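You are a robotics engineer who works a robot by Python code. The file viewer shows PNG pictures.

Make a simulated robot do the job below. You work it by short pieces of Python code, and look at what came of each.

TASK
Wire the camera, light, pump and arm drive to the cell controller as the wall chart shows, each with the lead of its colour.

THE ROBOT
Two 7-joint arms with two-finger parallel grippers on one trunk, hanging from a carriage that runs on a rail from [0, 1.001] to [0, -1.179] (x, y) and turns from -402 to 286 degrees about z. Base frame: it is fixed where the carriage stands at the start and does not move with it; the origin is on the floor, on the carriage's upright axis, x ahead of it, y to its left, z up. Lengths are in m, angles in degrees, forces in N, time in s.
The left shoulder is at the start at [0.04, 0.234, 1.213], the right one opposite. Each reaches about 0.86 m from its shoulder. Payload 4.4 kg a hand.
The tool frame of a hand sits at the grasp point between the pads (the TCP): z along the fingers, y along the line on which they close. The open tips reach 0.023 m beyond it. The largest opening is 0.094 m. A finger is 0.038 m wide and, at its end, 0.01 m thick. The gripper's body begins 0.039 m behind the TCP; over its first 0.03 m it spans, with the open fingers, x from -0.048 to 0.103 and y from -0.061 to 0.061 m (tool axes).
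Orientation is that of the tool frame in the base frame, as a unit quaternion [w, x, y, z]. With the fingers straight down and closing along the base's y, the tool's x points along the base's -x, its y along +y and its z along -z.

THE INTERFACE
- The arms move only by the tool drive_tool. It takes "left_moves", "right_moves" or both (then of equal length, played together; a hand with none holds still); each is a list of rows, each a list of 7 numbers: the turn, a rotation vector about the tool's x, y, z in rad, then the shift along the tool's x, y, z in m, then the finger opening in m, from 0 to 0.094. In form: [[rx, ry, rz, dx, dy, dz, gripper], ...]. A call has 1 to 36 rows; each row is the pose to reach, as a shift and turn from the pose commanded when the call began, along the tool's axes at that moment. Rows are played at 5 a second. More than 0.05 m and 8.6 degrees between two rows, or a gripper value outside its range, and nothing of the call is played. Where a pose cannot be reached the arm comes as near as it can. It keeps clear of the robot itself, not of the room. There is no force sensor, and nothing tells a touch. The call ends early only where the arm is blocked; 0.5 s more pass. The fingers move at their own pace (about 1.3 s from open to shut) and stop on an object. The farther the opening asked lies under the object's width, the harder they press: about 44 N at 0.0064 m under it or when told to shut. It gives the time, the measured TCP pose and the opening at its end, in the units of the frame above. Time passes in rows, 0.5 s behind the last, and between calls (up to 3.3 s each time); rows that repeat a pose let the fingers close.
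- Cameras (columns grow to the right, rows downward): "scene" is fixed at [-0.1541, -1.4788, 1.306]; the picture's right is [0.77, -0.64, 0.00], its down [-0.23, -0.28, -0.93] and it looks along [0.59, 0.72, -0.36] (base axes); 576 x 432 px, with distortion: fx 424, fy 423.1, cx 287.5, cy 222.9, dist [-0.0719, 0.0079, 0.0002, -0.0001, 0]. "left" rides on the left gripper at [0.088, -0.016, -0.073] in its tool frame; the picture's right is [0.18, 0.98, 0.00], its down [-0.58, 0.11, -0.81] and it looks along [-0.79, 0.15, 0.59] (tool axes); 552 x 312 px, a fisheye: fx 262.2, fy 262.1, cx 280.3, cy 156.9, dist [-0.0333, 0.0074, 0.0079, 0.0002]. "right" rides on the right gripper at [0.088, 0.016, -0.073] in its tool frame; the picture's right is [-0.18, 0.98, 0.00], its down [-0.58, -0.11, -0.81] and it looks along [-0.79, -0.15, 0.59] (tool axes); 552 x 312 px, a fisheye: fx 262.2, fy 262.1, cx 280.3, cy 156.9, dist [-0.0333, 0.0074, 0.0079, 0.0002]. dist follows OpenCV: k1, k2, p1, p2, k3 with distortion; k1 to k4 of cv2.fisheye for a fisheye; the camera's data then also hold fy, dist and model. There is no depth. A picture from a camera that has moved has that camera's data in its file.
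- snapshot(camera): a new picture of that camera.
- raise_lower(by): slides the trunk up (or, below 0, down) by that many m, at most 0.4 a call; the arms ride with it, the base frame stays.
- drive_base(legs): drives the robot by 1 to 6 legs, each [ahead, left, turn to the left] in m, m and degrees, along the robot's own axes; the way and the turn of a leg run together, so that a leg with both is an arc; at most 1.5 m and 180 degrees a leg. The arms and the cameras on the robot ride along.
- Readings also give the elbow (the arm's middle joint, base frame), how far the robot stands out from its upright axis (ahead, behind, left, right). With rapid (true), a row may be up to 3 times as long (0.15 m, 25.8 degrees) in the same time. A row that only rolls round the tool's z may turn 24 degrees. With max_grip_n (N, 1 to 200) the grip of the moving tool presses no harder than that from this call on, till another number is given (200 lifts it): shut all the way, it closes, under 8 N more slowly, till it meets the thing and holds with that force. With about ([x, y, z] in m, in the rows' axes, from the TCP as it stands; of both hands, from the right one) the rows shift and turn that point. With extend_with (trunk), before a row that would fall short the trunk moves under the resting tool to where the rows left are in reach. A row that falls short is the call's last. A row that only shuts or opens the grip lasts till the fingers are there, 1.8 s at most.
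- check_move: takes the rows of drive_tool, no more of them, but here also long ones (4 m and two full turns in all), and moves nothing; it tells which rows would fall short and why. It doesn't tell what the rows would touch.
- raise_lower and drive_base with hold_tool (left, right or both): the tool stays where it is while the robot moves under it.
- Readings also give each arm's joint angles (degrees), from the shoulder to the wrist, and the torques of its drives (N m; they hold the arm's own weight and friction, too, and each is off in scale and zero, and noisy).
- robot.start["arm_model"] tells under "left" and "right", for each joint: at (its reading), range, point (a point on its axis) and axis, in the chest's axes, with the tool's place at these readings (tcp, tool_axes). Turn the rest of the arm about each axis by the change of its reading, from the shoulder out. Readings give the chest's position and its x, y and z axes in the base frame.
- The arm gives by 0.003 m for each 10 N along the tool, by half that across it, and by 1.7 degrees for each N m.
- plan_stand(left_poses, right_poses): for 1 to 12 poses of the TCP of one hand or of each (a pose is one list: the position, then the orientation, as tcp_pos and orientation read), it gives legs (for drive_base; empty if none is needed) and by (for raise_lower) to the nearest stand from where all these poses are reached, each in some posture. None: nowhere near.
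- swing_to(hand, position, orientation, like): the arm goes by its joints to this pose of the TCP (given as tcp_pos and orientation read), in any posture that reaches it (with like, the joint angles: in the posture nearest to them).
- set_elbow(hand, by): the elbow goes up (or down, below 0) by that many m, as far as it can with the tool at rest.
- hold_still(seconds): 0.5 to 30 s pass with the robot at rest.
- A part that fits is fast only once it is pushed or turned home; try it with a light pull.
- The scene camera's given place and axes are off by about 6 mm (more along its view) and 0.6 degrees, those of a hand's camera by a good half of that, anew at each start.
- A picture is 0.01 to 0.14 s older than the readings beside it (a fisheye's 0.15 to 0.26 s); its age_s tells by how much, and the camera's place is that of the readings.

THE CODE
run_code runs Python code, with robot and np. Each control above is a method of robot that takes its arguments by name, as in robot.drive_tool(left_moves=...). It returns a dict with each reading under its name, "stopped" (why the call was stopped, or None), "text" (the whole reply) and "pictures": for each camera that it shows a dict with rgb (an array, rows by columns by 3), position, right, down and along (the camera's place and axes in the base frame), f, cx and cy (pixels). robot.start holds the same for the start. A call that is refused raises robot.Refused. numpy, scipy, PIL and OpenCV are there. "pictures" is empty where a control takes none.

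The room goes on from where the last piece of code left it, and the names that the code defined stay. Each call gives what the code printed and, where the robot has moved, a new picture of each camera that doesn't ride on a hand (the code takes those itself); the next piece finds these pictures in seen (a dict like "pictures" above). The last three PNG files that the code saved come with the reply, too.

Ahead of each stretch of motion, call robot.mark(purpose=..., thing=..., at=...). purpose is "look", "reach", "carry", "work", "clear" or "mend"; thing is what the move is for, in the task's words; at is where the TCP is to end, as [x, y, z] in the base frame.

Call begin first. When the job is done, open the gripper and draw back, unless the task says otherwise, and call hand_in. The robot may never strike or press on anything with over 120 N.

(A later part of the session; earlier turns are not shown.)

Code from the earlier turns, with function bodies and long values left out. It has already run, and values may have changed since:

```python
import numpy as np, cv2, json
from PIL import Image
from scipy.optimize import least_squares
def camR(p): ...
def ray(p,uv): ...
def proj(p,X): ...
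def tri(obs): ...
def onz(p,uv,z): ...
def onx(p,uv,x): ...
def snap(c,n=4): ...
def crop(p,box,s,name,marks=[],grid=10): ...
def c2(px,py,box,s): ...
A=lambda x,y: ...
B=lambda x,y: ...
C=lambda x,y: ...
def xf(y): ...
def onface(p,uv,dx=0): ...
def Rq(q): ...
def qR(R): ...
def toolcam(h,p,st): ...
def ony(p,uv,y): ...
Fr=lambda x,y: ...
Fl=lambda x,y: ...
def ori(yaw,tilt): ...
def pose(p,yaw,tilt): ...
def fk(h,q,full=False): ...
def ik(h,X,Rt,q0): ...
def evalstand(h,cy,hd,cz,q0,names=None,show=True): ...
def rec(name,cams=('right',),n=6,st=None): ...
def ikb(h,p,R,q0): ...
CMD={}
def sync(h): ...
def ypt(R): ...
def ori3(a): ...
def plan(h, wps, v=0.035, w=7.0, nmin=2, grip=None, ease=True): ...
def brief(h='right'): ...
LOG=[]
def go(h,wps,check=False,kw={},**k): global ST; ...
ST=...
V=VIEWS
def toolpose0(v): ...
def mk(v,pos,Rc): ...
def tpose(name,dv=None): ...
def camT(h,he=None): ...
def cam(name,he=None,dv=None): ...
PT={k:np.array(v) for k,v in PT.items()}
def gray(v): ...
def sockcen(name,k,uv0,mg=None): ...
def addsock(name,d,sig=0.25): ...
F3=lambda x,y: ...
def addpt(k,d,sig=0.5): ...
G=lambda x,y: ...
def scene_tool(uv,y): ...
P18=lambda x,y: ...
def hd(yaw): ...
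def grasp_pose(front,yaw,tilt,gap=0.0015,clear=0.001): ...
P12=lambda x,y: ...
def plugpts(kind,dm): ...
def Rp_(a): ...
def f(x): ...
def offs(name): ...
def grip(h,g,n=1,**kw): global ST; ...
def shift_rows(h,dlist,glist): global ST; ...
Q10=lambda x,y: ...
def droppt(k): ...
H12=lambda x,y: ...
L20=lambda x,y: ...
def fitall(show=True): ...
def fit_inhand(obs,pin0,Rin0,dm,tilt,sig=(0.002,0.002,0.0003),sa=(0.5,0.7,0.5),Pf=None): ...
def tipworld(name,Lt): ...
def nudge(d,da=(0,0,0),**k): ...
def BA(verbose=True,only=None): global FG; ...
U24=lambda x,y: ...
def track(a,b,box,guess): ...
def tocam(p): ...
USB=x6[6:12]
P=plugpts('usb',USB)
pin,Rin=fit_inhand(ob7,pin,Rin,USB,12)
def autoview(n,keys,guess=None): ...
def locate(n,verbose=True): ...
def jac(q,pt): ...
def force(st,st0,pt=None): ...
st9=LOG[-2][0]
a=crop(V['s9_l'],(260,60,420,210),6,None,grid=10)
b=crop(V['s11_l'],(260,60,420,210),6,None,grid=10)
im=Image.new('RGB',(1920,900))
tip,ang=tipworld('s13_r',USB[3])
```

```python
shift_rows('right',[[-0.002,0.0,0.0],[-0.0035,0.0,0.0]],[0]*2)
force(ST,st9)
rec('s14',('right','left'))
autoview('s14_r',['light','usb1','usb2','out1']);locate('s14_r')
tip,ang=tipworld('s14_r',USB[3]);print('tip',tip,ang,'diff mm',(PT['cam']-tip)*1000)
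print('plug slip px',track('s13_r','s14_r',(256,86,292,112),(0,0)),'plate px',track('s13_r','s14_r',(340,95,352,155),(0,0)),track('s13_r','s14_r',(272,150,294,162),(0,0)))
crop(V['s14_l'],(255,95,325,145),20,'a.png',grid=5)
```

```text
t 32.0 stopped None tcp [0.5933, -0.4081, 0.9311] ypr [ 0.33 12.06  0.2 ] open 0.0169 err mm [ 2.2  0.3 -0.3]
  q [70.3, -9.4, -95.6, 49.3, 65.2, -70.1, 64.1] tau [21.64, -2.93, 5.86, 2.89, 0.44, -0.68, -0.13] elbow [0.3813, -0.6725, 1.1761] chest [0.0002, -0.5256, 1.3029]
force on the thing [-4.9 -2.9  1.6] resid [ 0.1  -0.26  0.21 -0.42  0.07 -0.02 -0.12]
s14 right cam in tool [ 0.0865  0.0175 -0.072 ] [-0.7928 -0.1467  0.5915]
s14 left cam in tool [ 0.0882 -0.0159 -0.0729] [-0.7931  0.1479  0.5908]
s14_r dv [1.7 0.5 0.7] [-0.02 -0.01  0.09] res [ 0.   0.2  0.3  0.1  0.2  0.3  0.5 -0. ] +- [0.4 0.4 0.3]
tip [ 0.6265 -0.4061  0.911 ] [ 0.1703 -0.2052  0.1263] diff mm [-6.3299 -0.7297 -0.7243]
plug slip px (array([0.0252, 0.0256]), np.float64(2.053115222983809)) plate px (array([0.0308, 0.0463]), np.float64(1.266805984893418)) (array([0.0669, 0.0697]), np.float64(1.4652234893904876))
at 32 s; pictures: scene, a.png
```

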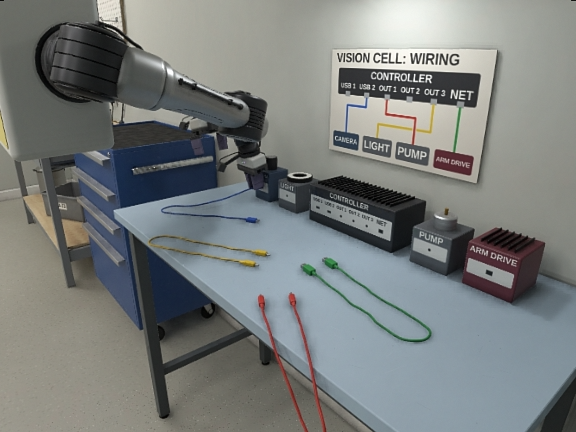

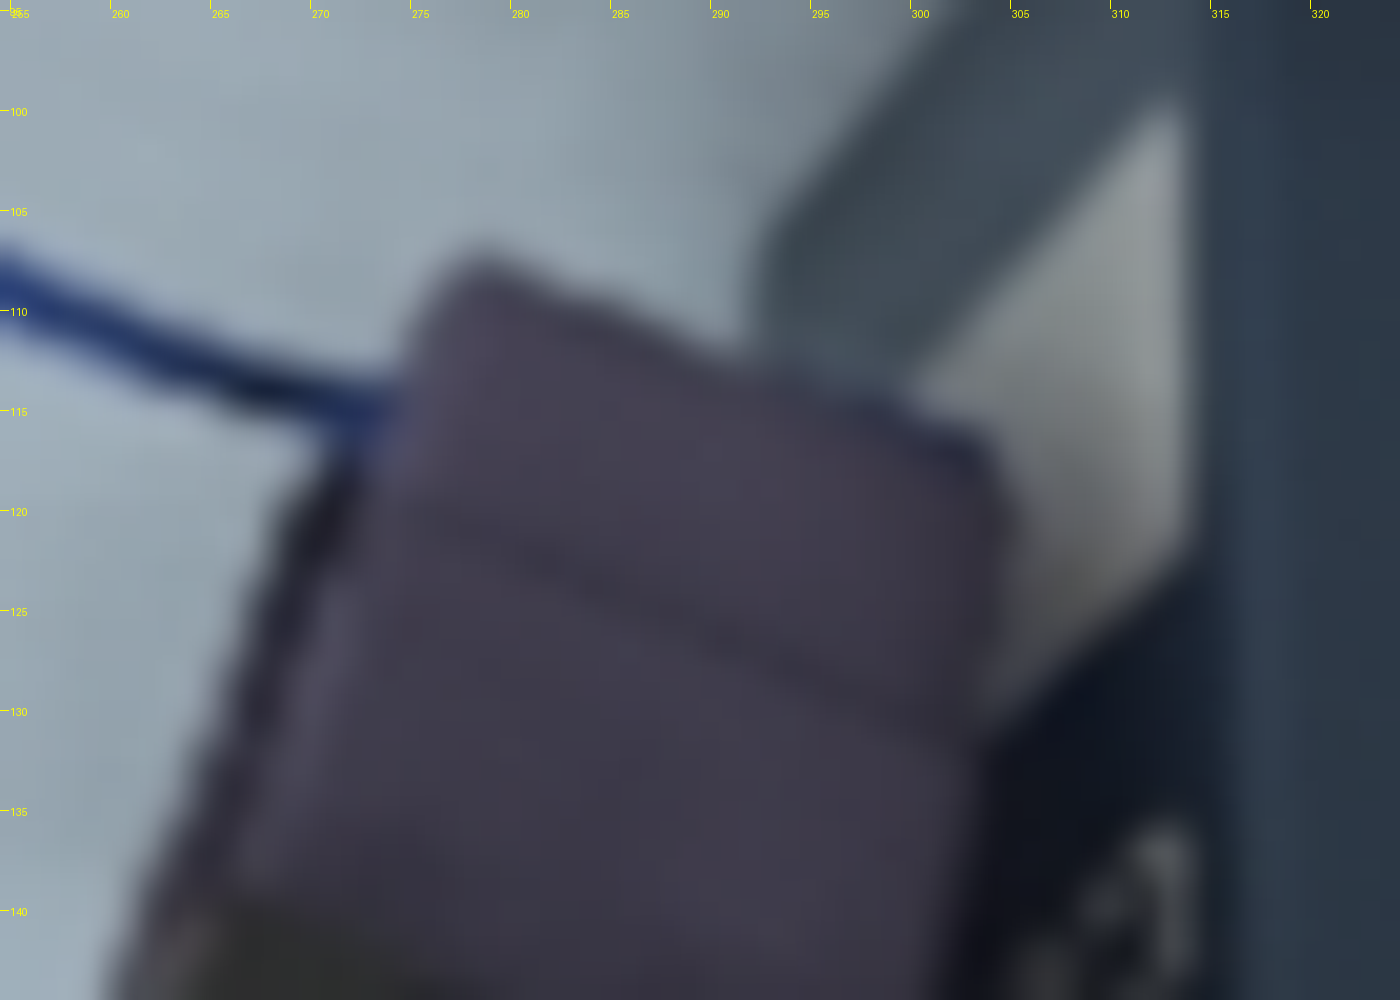

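```python
robot.mark(purpose='clear',thing='blue lead, plug in the camera',at=[0.585,-0.408,0.935])
grip('right',0.03)
force(ST,st9)
rec('s15',('right','left'))
autoview('s15_r',['light','usb1','usb2','out1']);locate('s15_r')
crop(V['s15_l'],(255,95,325,145),20,'a.png',grid=5)
q=dict(V['s15_r']);q['rgb']=np.clip(255*(q['rgb']/255.)**0.6,0,255).astype(np.uint8)
crop(q,(220,60,360,200),10,'b.png',grid=10)
crop(q,(255,115,315,165),24,'c.png',grid=5,marks=[proj(cam('s15_r'),PT['cam']+[-g,a*.0088,.0048]) for a in(-1,1) for g in (0,.002)])
```

```text
t 33.1 stopped None tcp [0.5915, -0.409, 0.9327] ypr [ 0.33 12.06  0.2 ] open 0.0297 err mm [ 0.4 -0.6  1.3]
  q [70.3, -9.1, -95.7, 50.1, 65.1, -70.2, 64.6] tau [22.32, -3.26, 5.79, 2.01, 0.02, 0.04, -0.11] elbow [0.3809, -0.6704, 1.1794] chest [0.0005, -0.527, 1.3031]
force on the thing [-0.2 -0.3 -0.6] resid [ 0.24 -0.73 -0.01 -0.65  0.08 -0.03 -0.06]
s15 right cam in tool [ 0.0886  0.0167 -0.0709] [-0.7932 -0.1487  0.5906]
s15 left cam in tool [ 0.0886 -0.0156 -0.0721] [-0.793   0.1489  0.5907]
s15_r dv [ 2.5  0.9 -0.1] [-0.01 -0.01  0.14] res [-0.1 -0.1  0.7 -0.1  0.6  0.2  0.5  0.6] +- [0.4 0.4 0.3]
at 33 s; pictures: scene, a.png, b.png, c.png
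```

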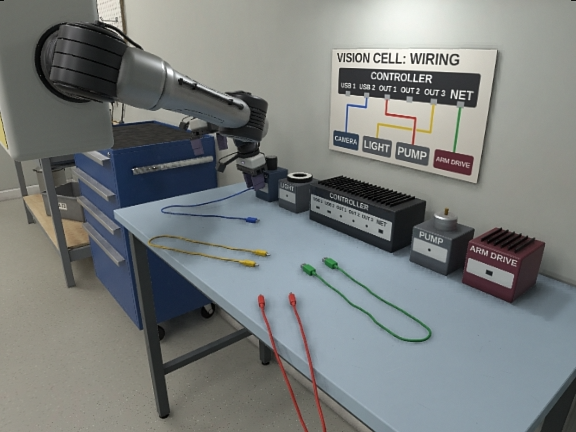

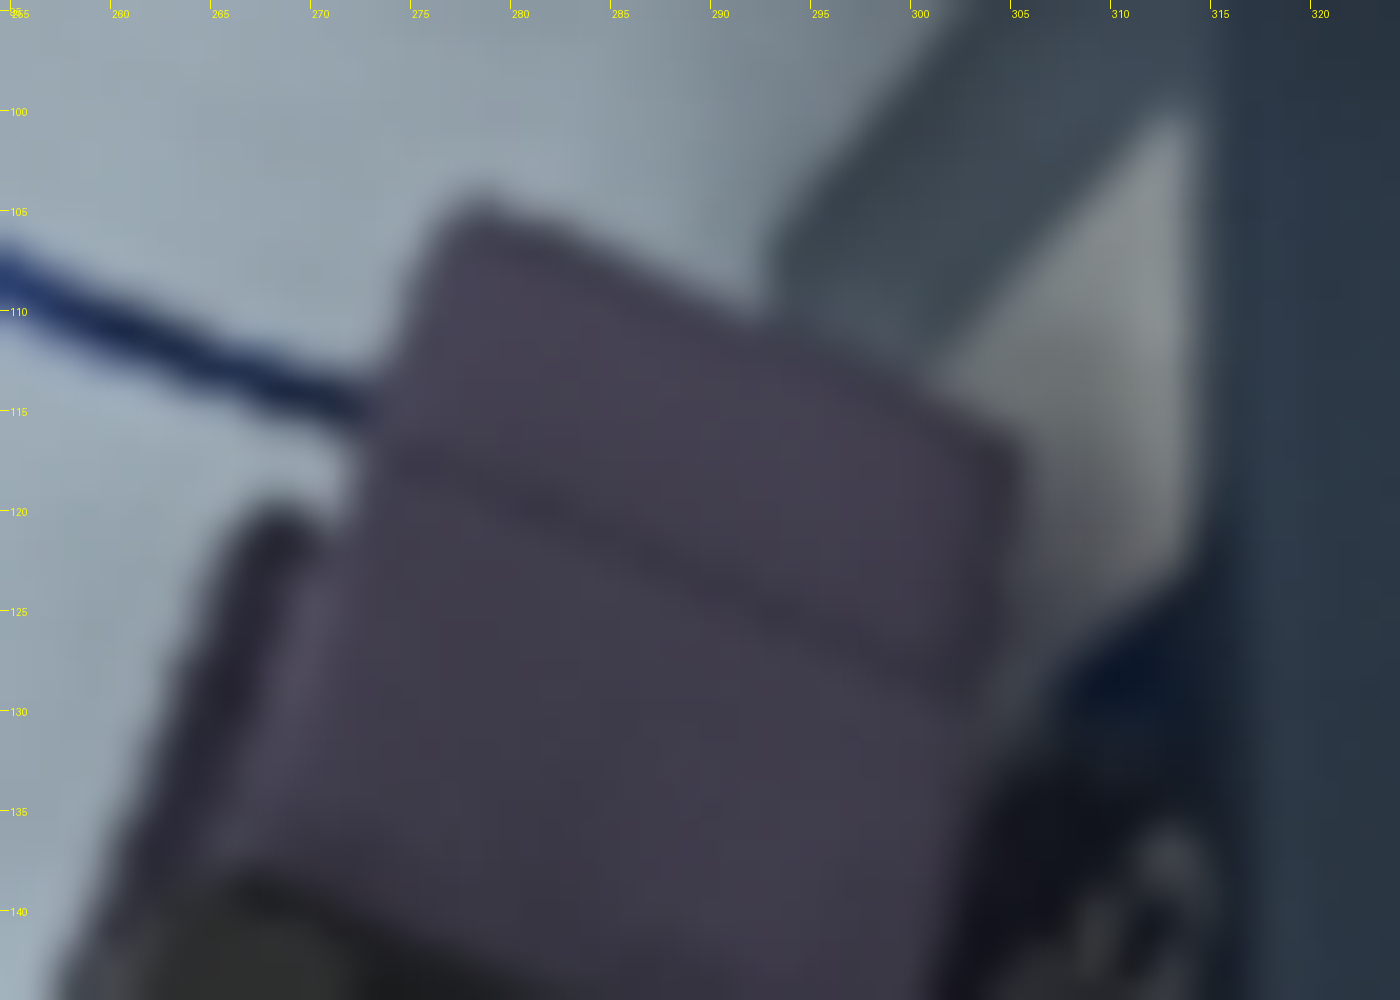

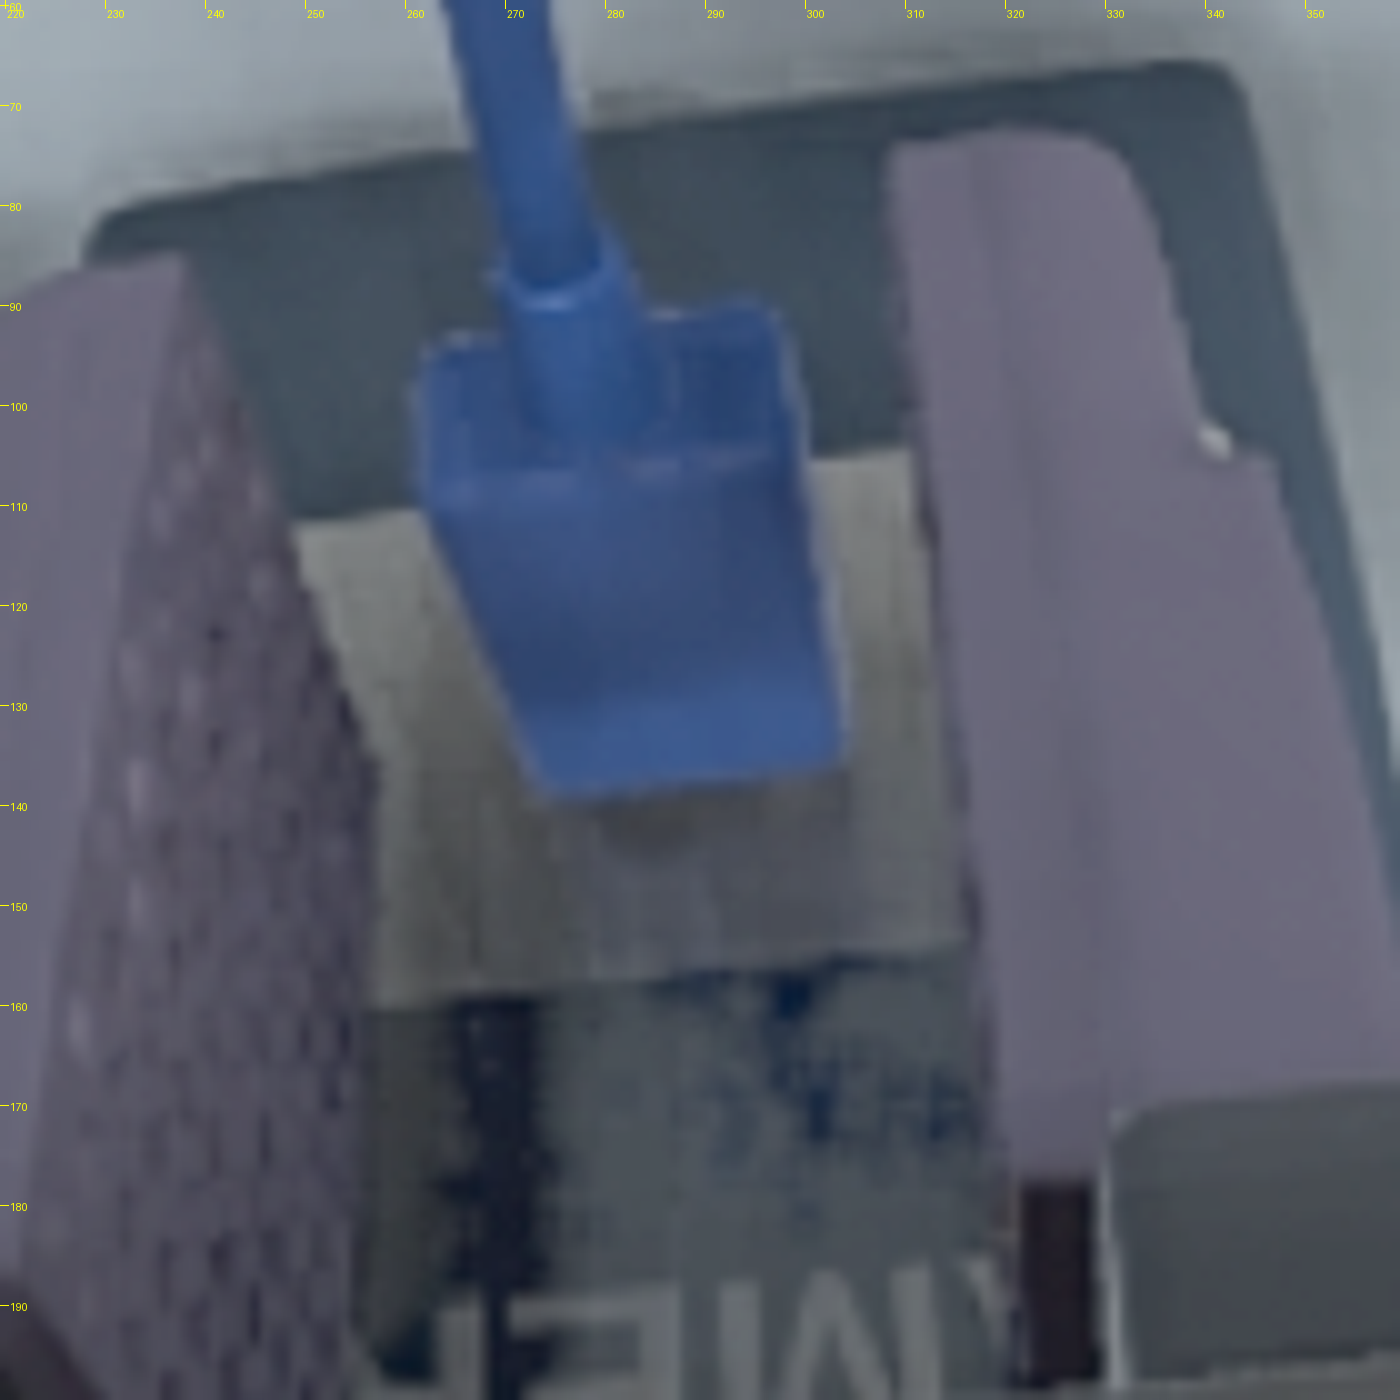

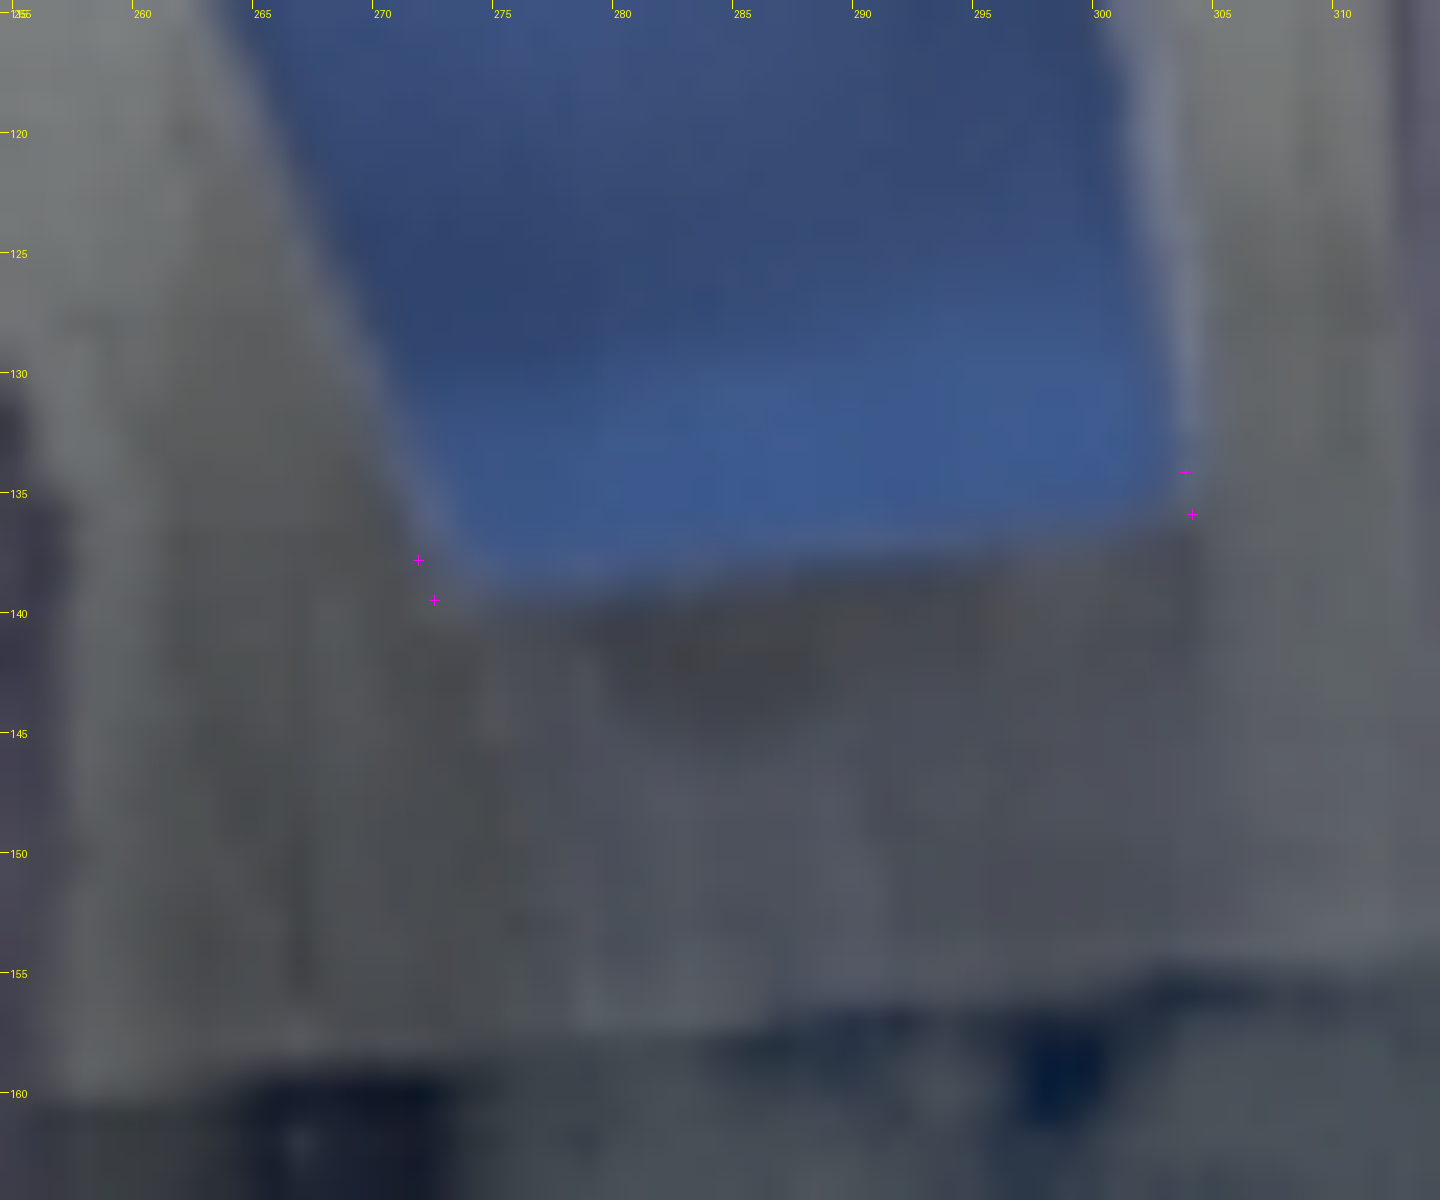

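```python
rec('s15',('scene',))
crop(V['s15_s'],(140,180,300,250),10,'a.png',grid=10)
crop(V['s8_r'],(0,0,80,70),16,'b.png',grid=10)
crop(V['s15_l'],(160,90,240,150),16,'c.png',grid=10)
```

```text
at 33 s; pictures: a.png, b.png, c.png
```

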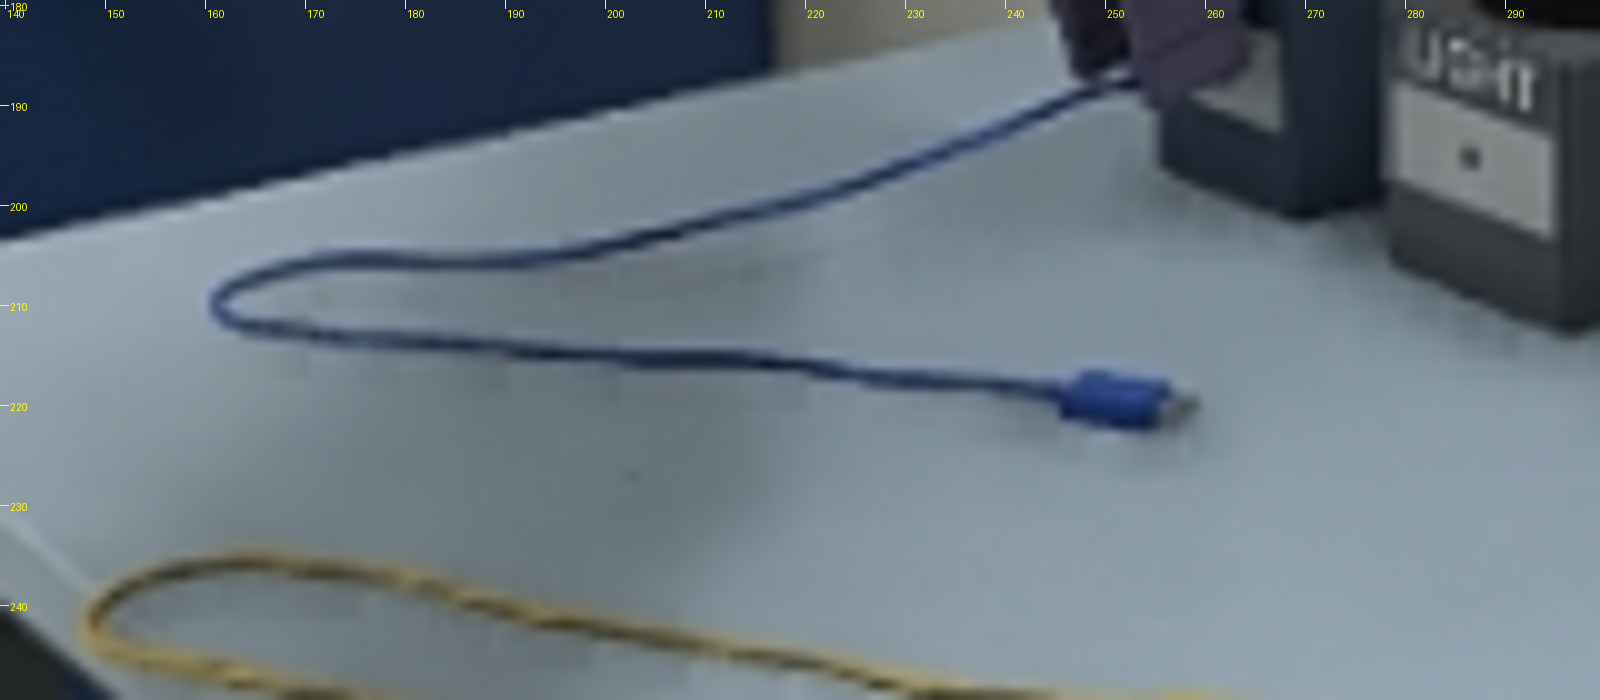

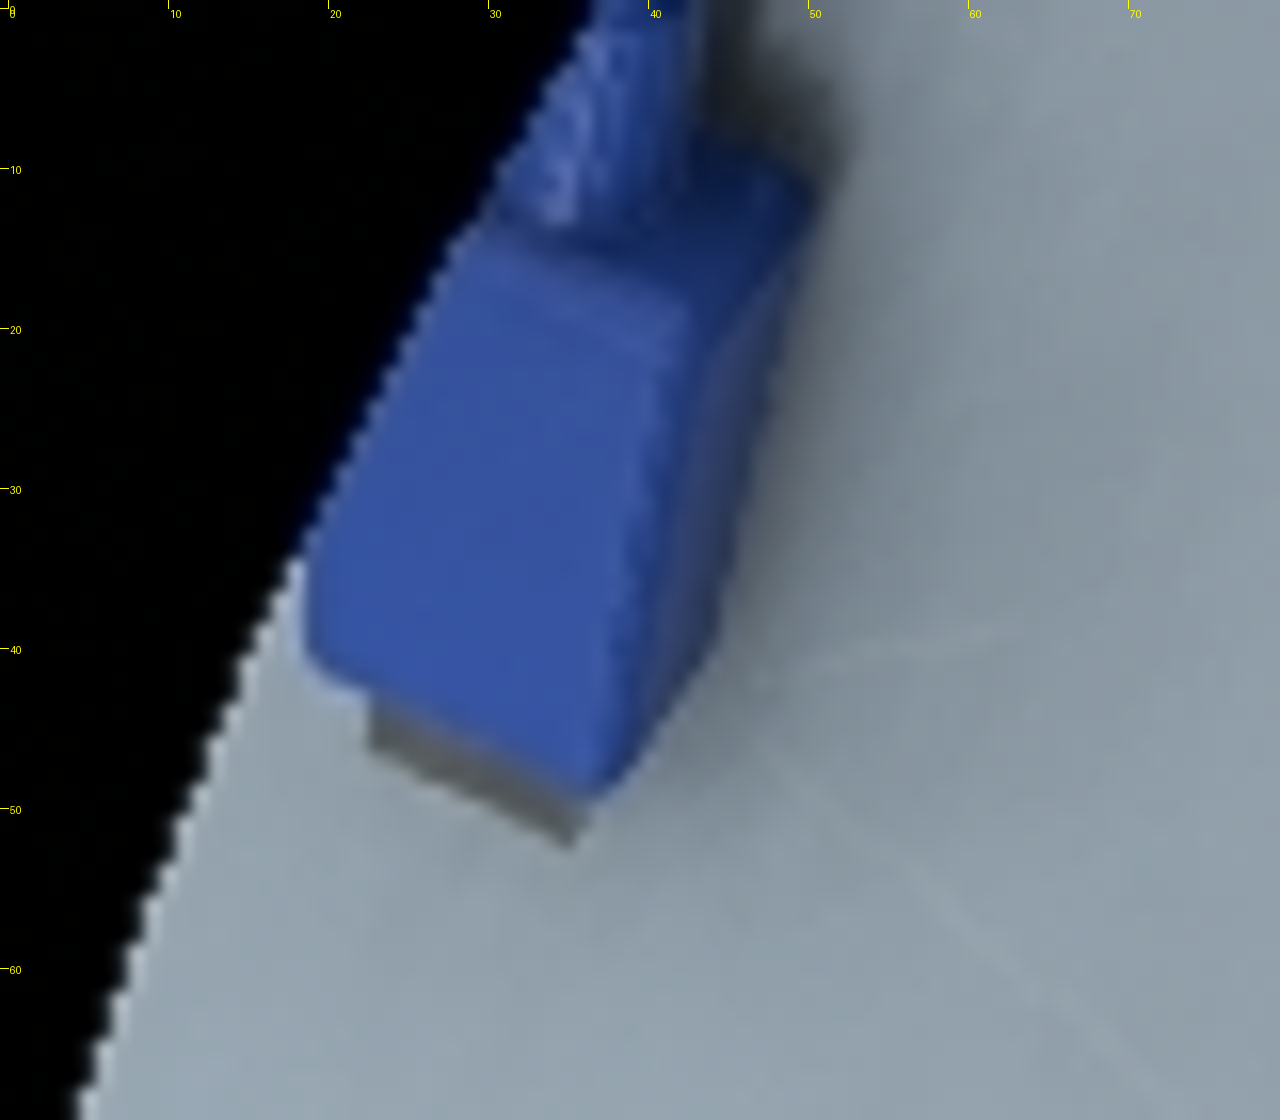

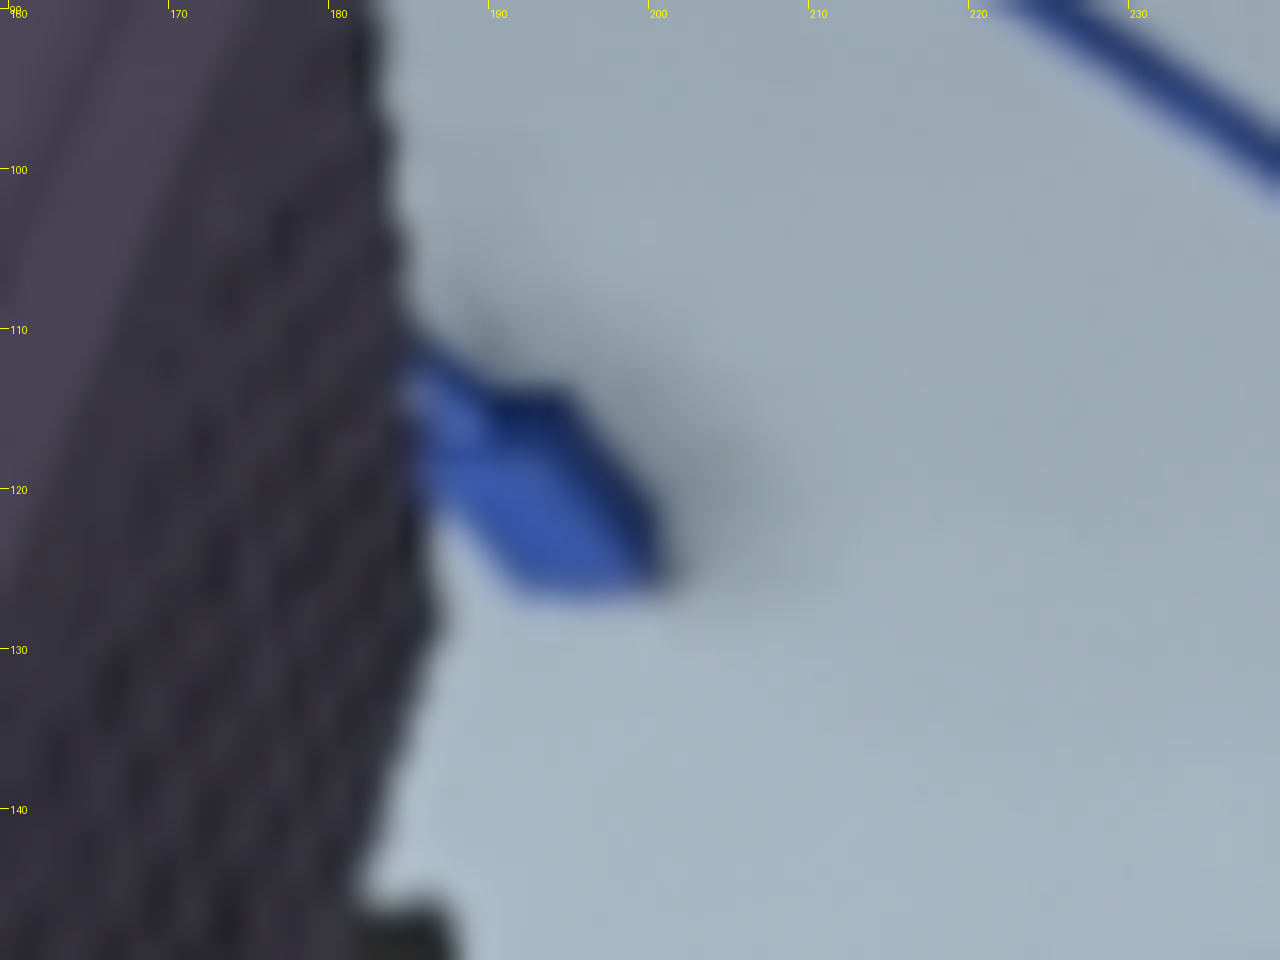

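```python
print('moved since s8',track('s8_l','s15_l',(187,110,206,130),(0,0)))
ZT=0.8622
def fit_table(obs,x0,Pf,zc,sz=0.0005,sa=1.0,sig=0.4):
    def f(x):
        R=Rp_(x[3:]);return np.r_[np.concatenate([(proj(cam(n),x[:3]+R.apply(Pf[k]))-uv)/sig for n,k,uv in obs]),(x[2]-zc)/sz,x[4:]/sa]
    s=least_squares(f,np.array(x0,float),x_scale=np.r_[[1e-3]*3,[1]*3]);print('pose',s.x,'res',np.round(s.fun[:-3]*sig,1),'+-',np.sqrt(np.diag(np.linalg.inv(s.jac.T@s.jac))));return s.x
W16=lambda x,y:c2(x,y,(0,0),16)
b1=fit_table([('s8_r','ftr',W16(300,662)),('s8_r','ftl',W16(603,808)),('s8_r','ttr',W16(370,748)),('s8_r','ttl',W16(572,853)),('s8_r','fbl',W16(720,655)),('s8_r','bbl',W16(825,185))],[0.485,-0.555,0.867,-55,0,0],P,ZT+0.0048)
def grasp_pose(front,yaw,tilt,gap=0.002,clear=0.001):
    a=np.radians(tilt);fw=0.0185*np.cos(a)+0.0228*np.sin(a);dn=0.0184*np.sin(a)+0.022*np.cos(a)
    p=np.array(front,float)-hd(yaw)*(fw+gap);p[2]=ZT+clear+dn;return p
gp=grasp_pose(b1[:3],b1[3],12);print(gp)
pre=gp-hd(b1[3])*0.015+[0,0,0.024]
p0=CMD['right'][0]
w=[(p0+[-0.014,0,0.03],(0,12)),([0.535,-0.45,0.972],(-22,12)),(pre+[0.008,0.012,0.022],(b1[3]+4,12)),(pre,(b1[3],12))]
robot.mark(purpose='reach',thing='blue lead, plug for USB 2',at=[float(x) for x in gp])
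go('right',w,v=0.028,w=7,grip=0.04)
rec('s16',('right','left'))
crop(V['s16_r'],(0,0,552,312),3,'a.png',grid=50);crop(V['s16_r'],(220,50,340,150),12,'b.png',grid=10,marks=[proj(cam('s16_r'),b1[:3]+Rp_(b1[3:]).apply(P[k])) for k in ('bbr','bbl','btr','btl','ftr','ftl','ttr','ttl')]);crop(V['s16_l'],(255,95,325,145),20,'c.png',grid=5,marks=[proj(cam('s16_l'),PT['cam']+P[k]) for k in ('bbl','btl','btr','ftr','ftl','fbl')])
```

```text
moved since s8 (array([0.2972, 0.0357]), np.float64(4.233925576748877))
pose [  0.487   -0.5603   0.867  -60.5808  -0.3552   0.8117] res [-0.3 -0.4  0.6 -0.1 -0.3  0.4  0.3  0.1 -0.1 -0.3 -0.1  0.3] +- [0.0002 0.0007 0.0005 0.5602 0.6198 0.7566]
[ 0.4748 -0.5386  0.8885]
t 36.1 stopped None tcp [0.4681, -0.5261, 0.9132] ypr [-60.52  12.13   0.17] open 0.0397 err mm [ 0.7 -0.5  0.7]
  q [63.2, 11.7, -93.6, 89.6, 55.9, -90.8, 141.8] tau [19.36, -1.05, 7.55, 3.57, 0.07, -0.11, -0.11] elbow [0.3696, -0.807, 1.1344] chest [-0.0003, -0.5259, 1.3039]
s16 right cam in tool [ 0.0879  0.0166 -0.0721] [-0.793  -0.1516  0.59  ]
s16 left cam in tool [ 0.0886 -0.0156 -0.0721] [-0.7931  0.149   0.5905]
at 36 s; pictures: scene, a.png, b.png, c.png
```

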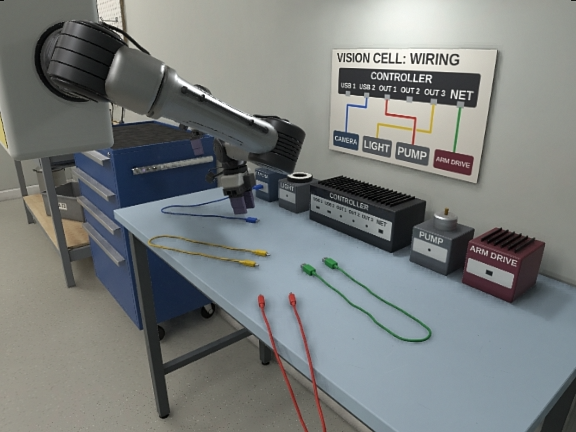

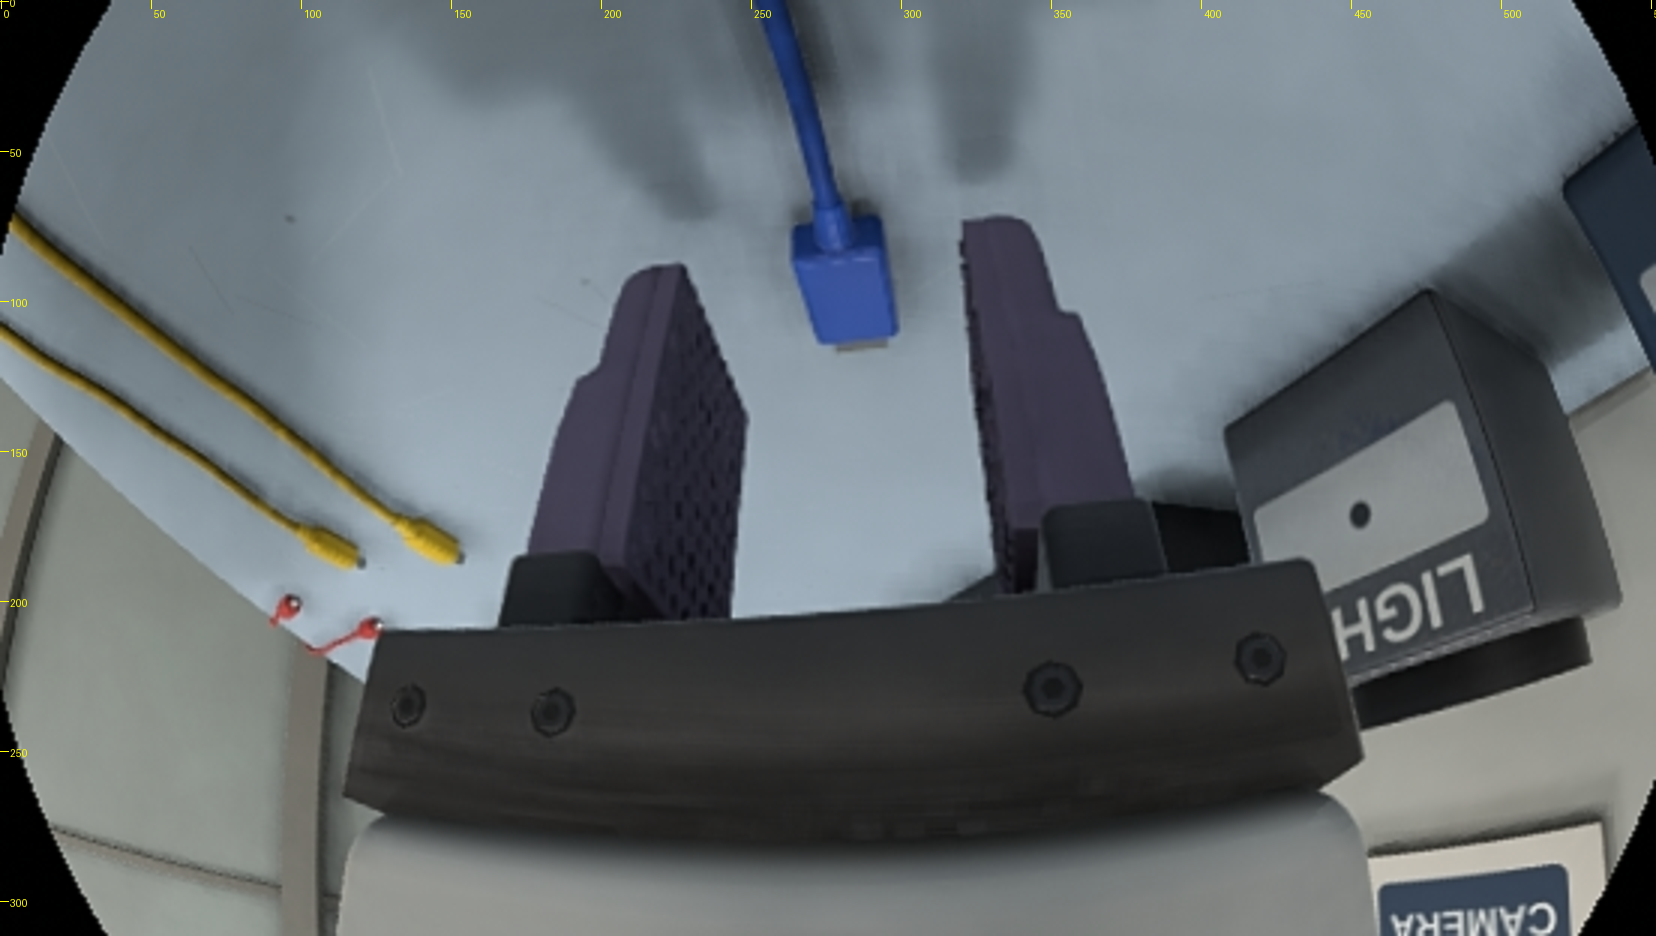

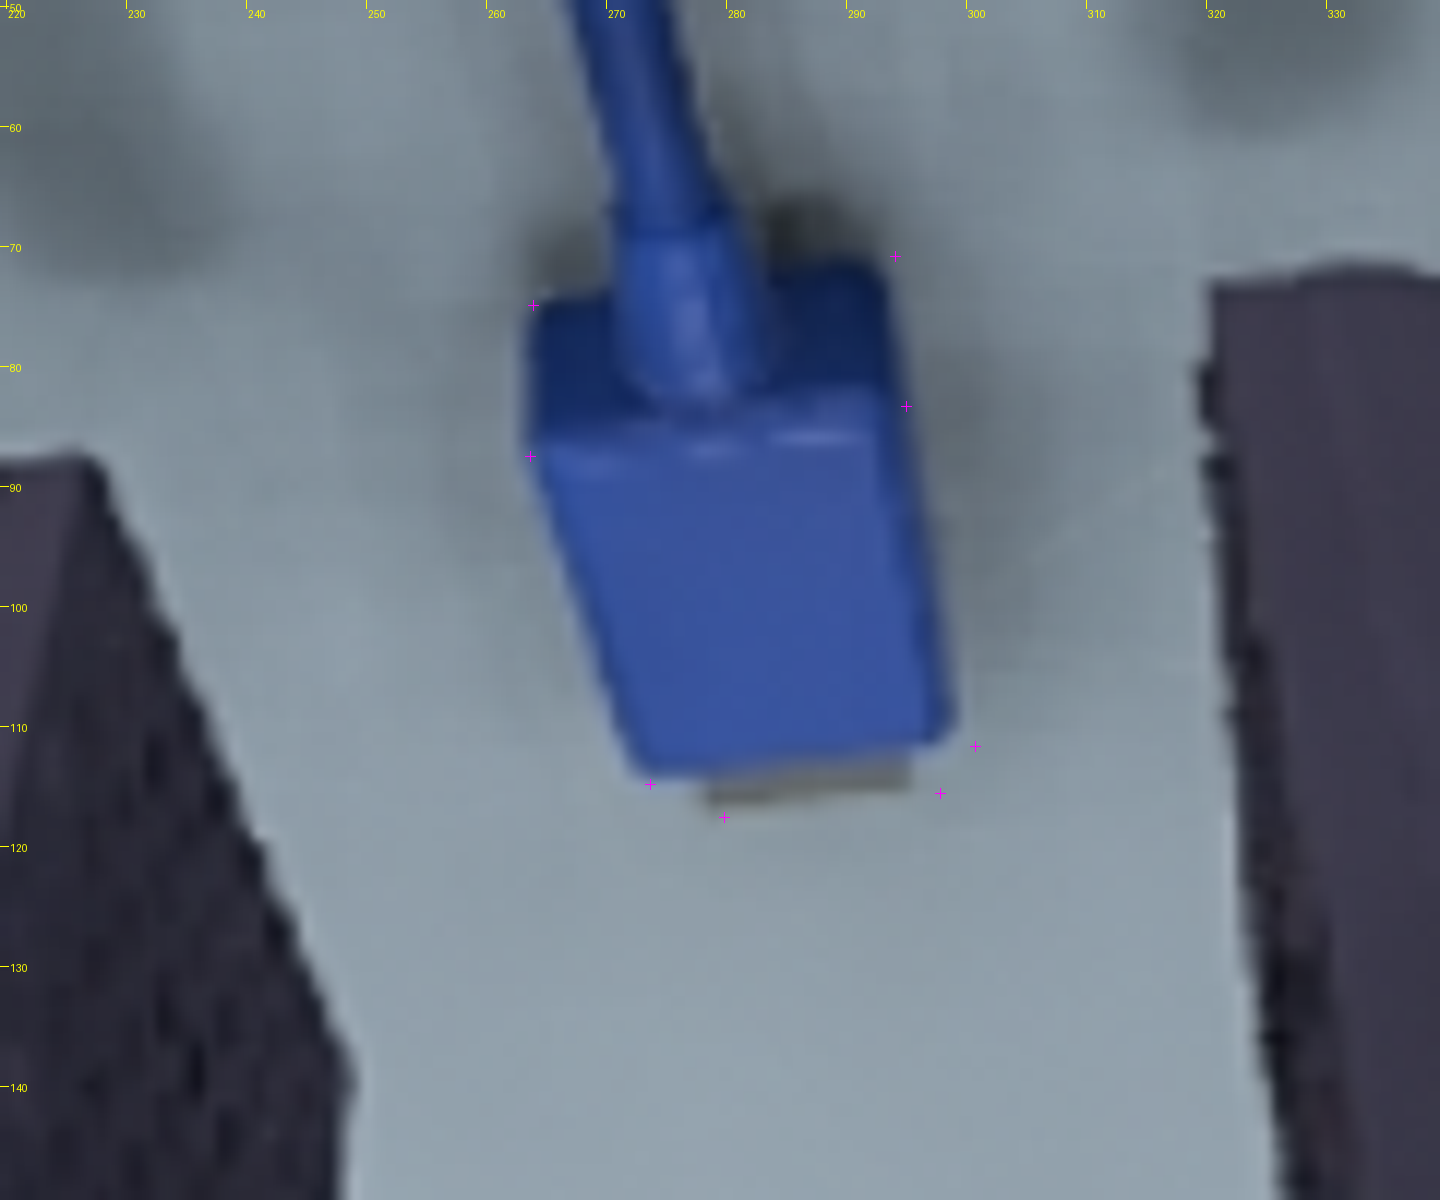

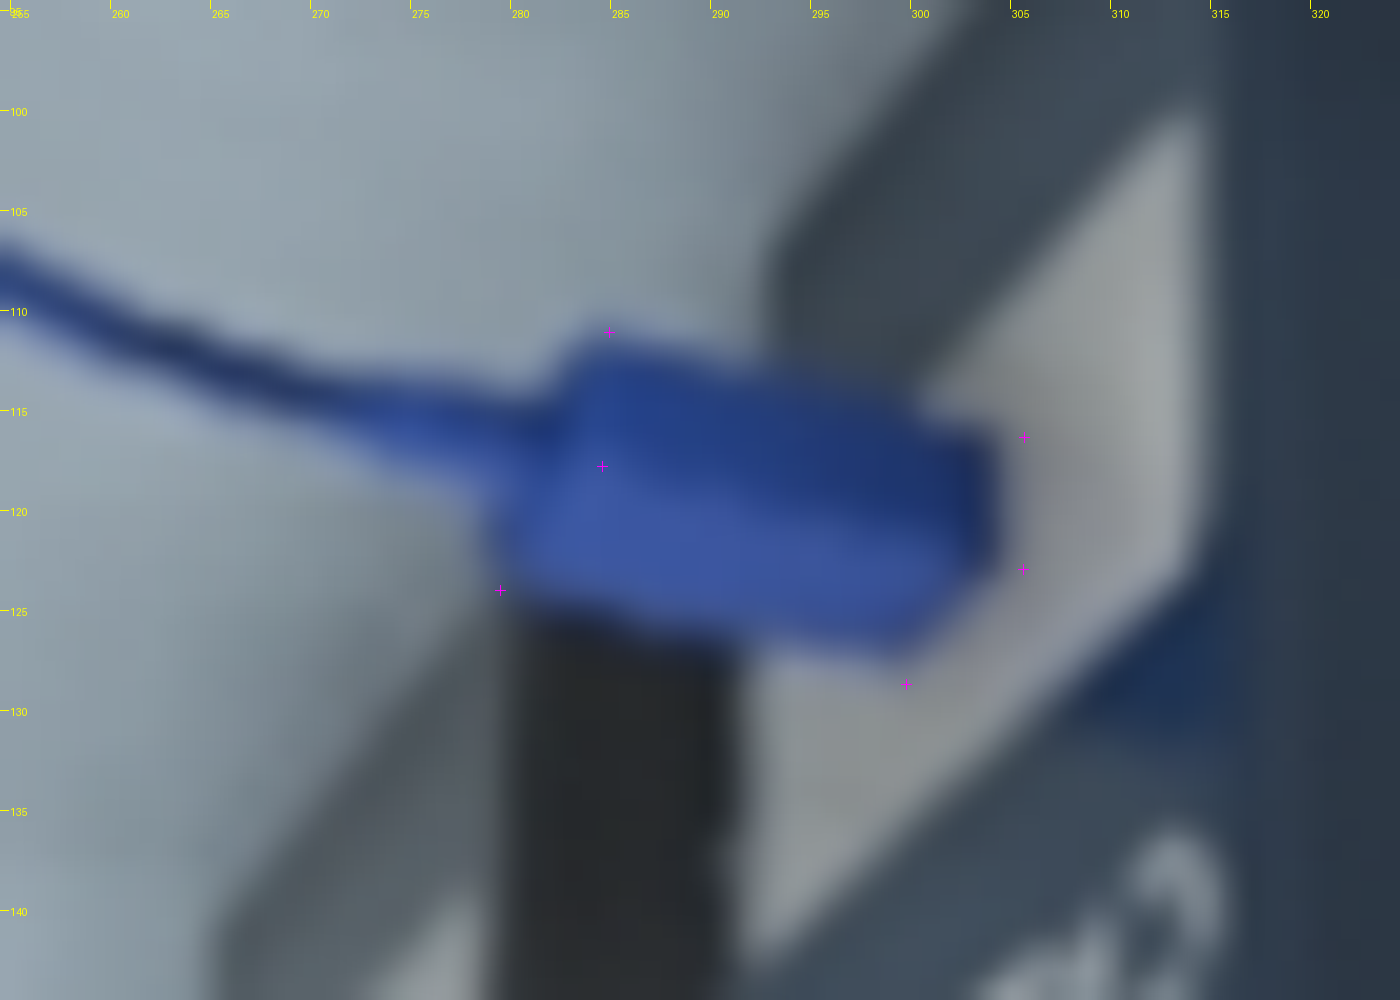

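```python
addsock('s16_r',{'light':F3(1360,514)})
addpt('T_s2',{'s16_r':F3(290,218)},0.4);addpt('T_s3',{'s16_r':F3(585,282)},0.4)
addpt('lightBL',{'s16_r':F3(1430,288)},0.8);addpt('lightBR',{'s16_r':F3(1223,429)},0.8);addpt('camBR',{'s16_r':F3(1562,182)},0.8)
locate('s16_r')
K12=lambda x,y:c2(x,y,(220,50),12)
b1=fit_table([('s16_r',k,K12(*u)) for k,u in dict(bbr=(526,303),bbl=(884,255),btr=(524,450),btl=(903,405),ftr=(630,782),ftl=(964,742),ttr=(705,808),ttl=(912,788)).items()],b1,P,ZT+0.0048)
gp=grasp_pose(b1[:3],b1[3],12,gap=0.0018);o,oa=offs('s16_r');print(gp,o,oa)
def descend_close(gp,yaw,tilt,o,oa,gopen,close=True):
    global ST
    a=np.array([yaw,tilt,0])+oa*0.7
    rows,end=plan('right',[(gp+o+[0,0,0.009]-hd(yaw)*0.003,a),(gp+o,a)],grip=gopen,v=0.011)
    if close: rows.append(rows[-1][:6]+[0.0]);end[2]=0.0
    ST=robot.drive_tool(right_moves=rows);CMD['right']=end;LOG.append((ST,list(end)))
    if ST['stopped']: print(ST['text'])
    brief()
descend_close(gp,b1[3],12,o*0.7+[0,0,0.0006],oa,0.03)
rec('s17',('right',))
q=dict(V['s17_r']);q['rgb']=np.clip(255*(q['rgb']/255.)**0.7,0,255).astype(np.uint8)
crop(q,(220,60,340,160),12,'a.png',grid=10,marks=[proj(camT('right'),pin+Rin.apply(P[k])) for k in ('bbr','bbl','btr','btl','ftr','ftl','ttr','ttl')])
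print(track('s7_r','s17_r',(262,86,292,112),(0,1)),track('s7_r','s17_r',(270,128,294,144),(0,1)))
```

```text
s16_r dv [1.9 1.6 1.2] [-0.03  0.1   0.17] res [ 1.3 -1.4  0.2  2.  -0.2  0.3  0.1 -1.2  0.3  0.7  1.   0.4] +- [0.2 0.2 0.2]
pose [  0.4883  -0.5598   0.8672 -61.87    -0.0345  -0.158 ] res [-0.  -0.1  0.2 -0.   0.2  0.2 -0.2 -0.   0.2 -0.3 -0.7 -0.1 -0.2  0.3  0.5 -0.1] +- [0.0003 0.0006 0.0004 0.3176 0.4392 0.588 ]
[ 0.4766 -0.5381  0.8885] [-0.0028 -0.001  -0.0015] [-0.1797 -0.1747  0.0189]
t 38.0 stopped None tcp [0.4765, -0.5395, 0.8869] ypr [-62.1   11.7   -0.06] open 0.0169 err mm [ 1.8 -0.7 -1.2]
  q [62.0, 12.6, -94.7, 86.7, 55.4, -87.6, 141.0] tau [19.53, -1.47, 7.22, 3.81, 0.04, -0.15, -0.12] elbow [0.3679, -0.8142, 1.1277] chest [-0.0003, -0.5259, 1.3034]
s17 right cam in tool [ 0.0882  0.0154 -0.0735] [-0.7926 -0.1515  0.5906]
(array([0.0542, 1.0999]), np.float64(3.5517285437762443)) (array([0.    , 1.1704]), np.float64(6.787965404889697))
at 38 s; pictures: scene, a.png
```

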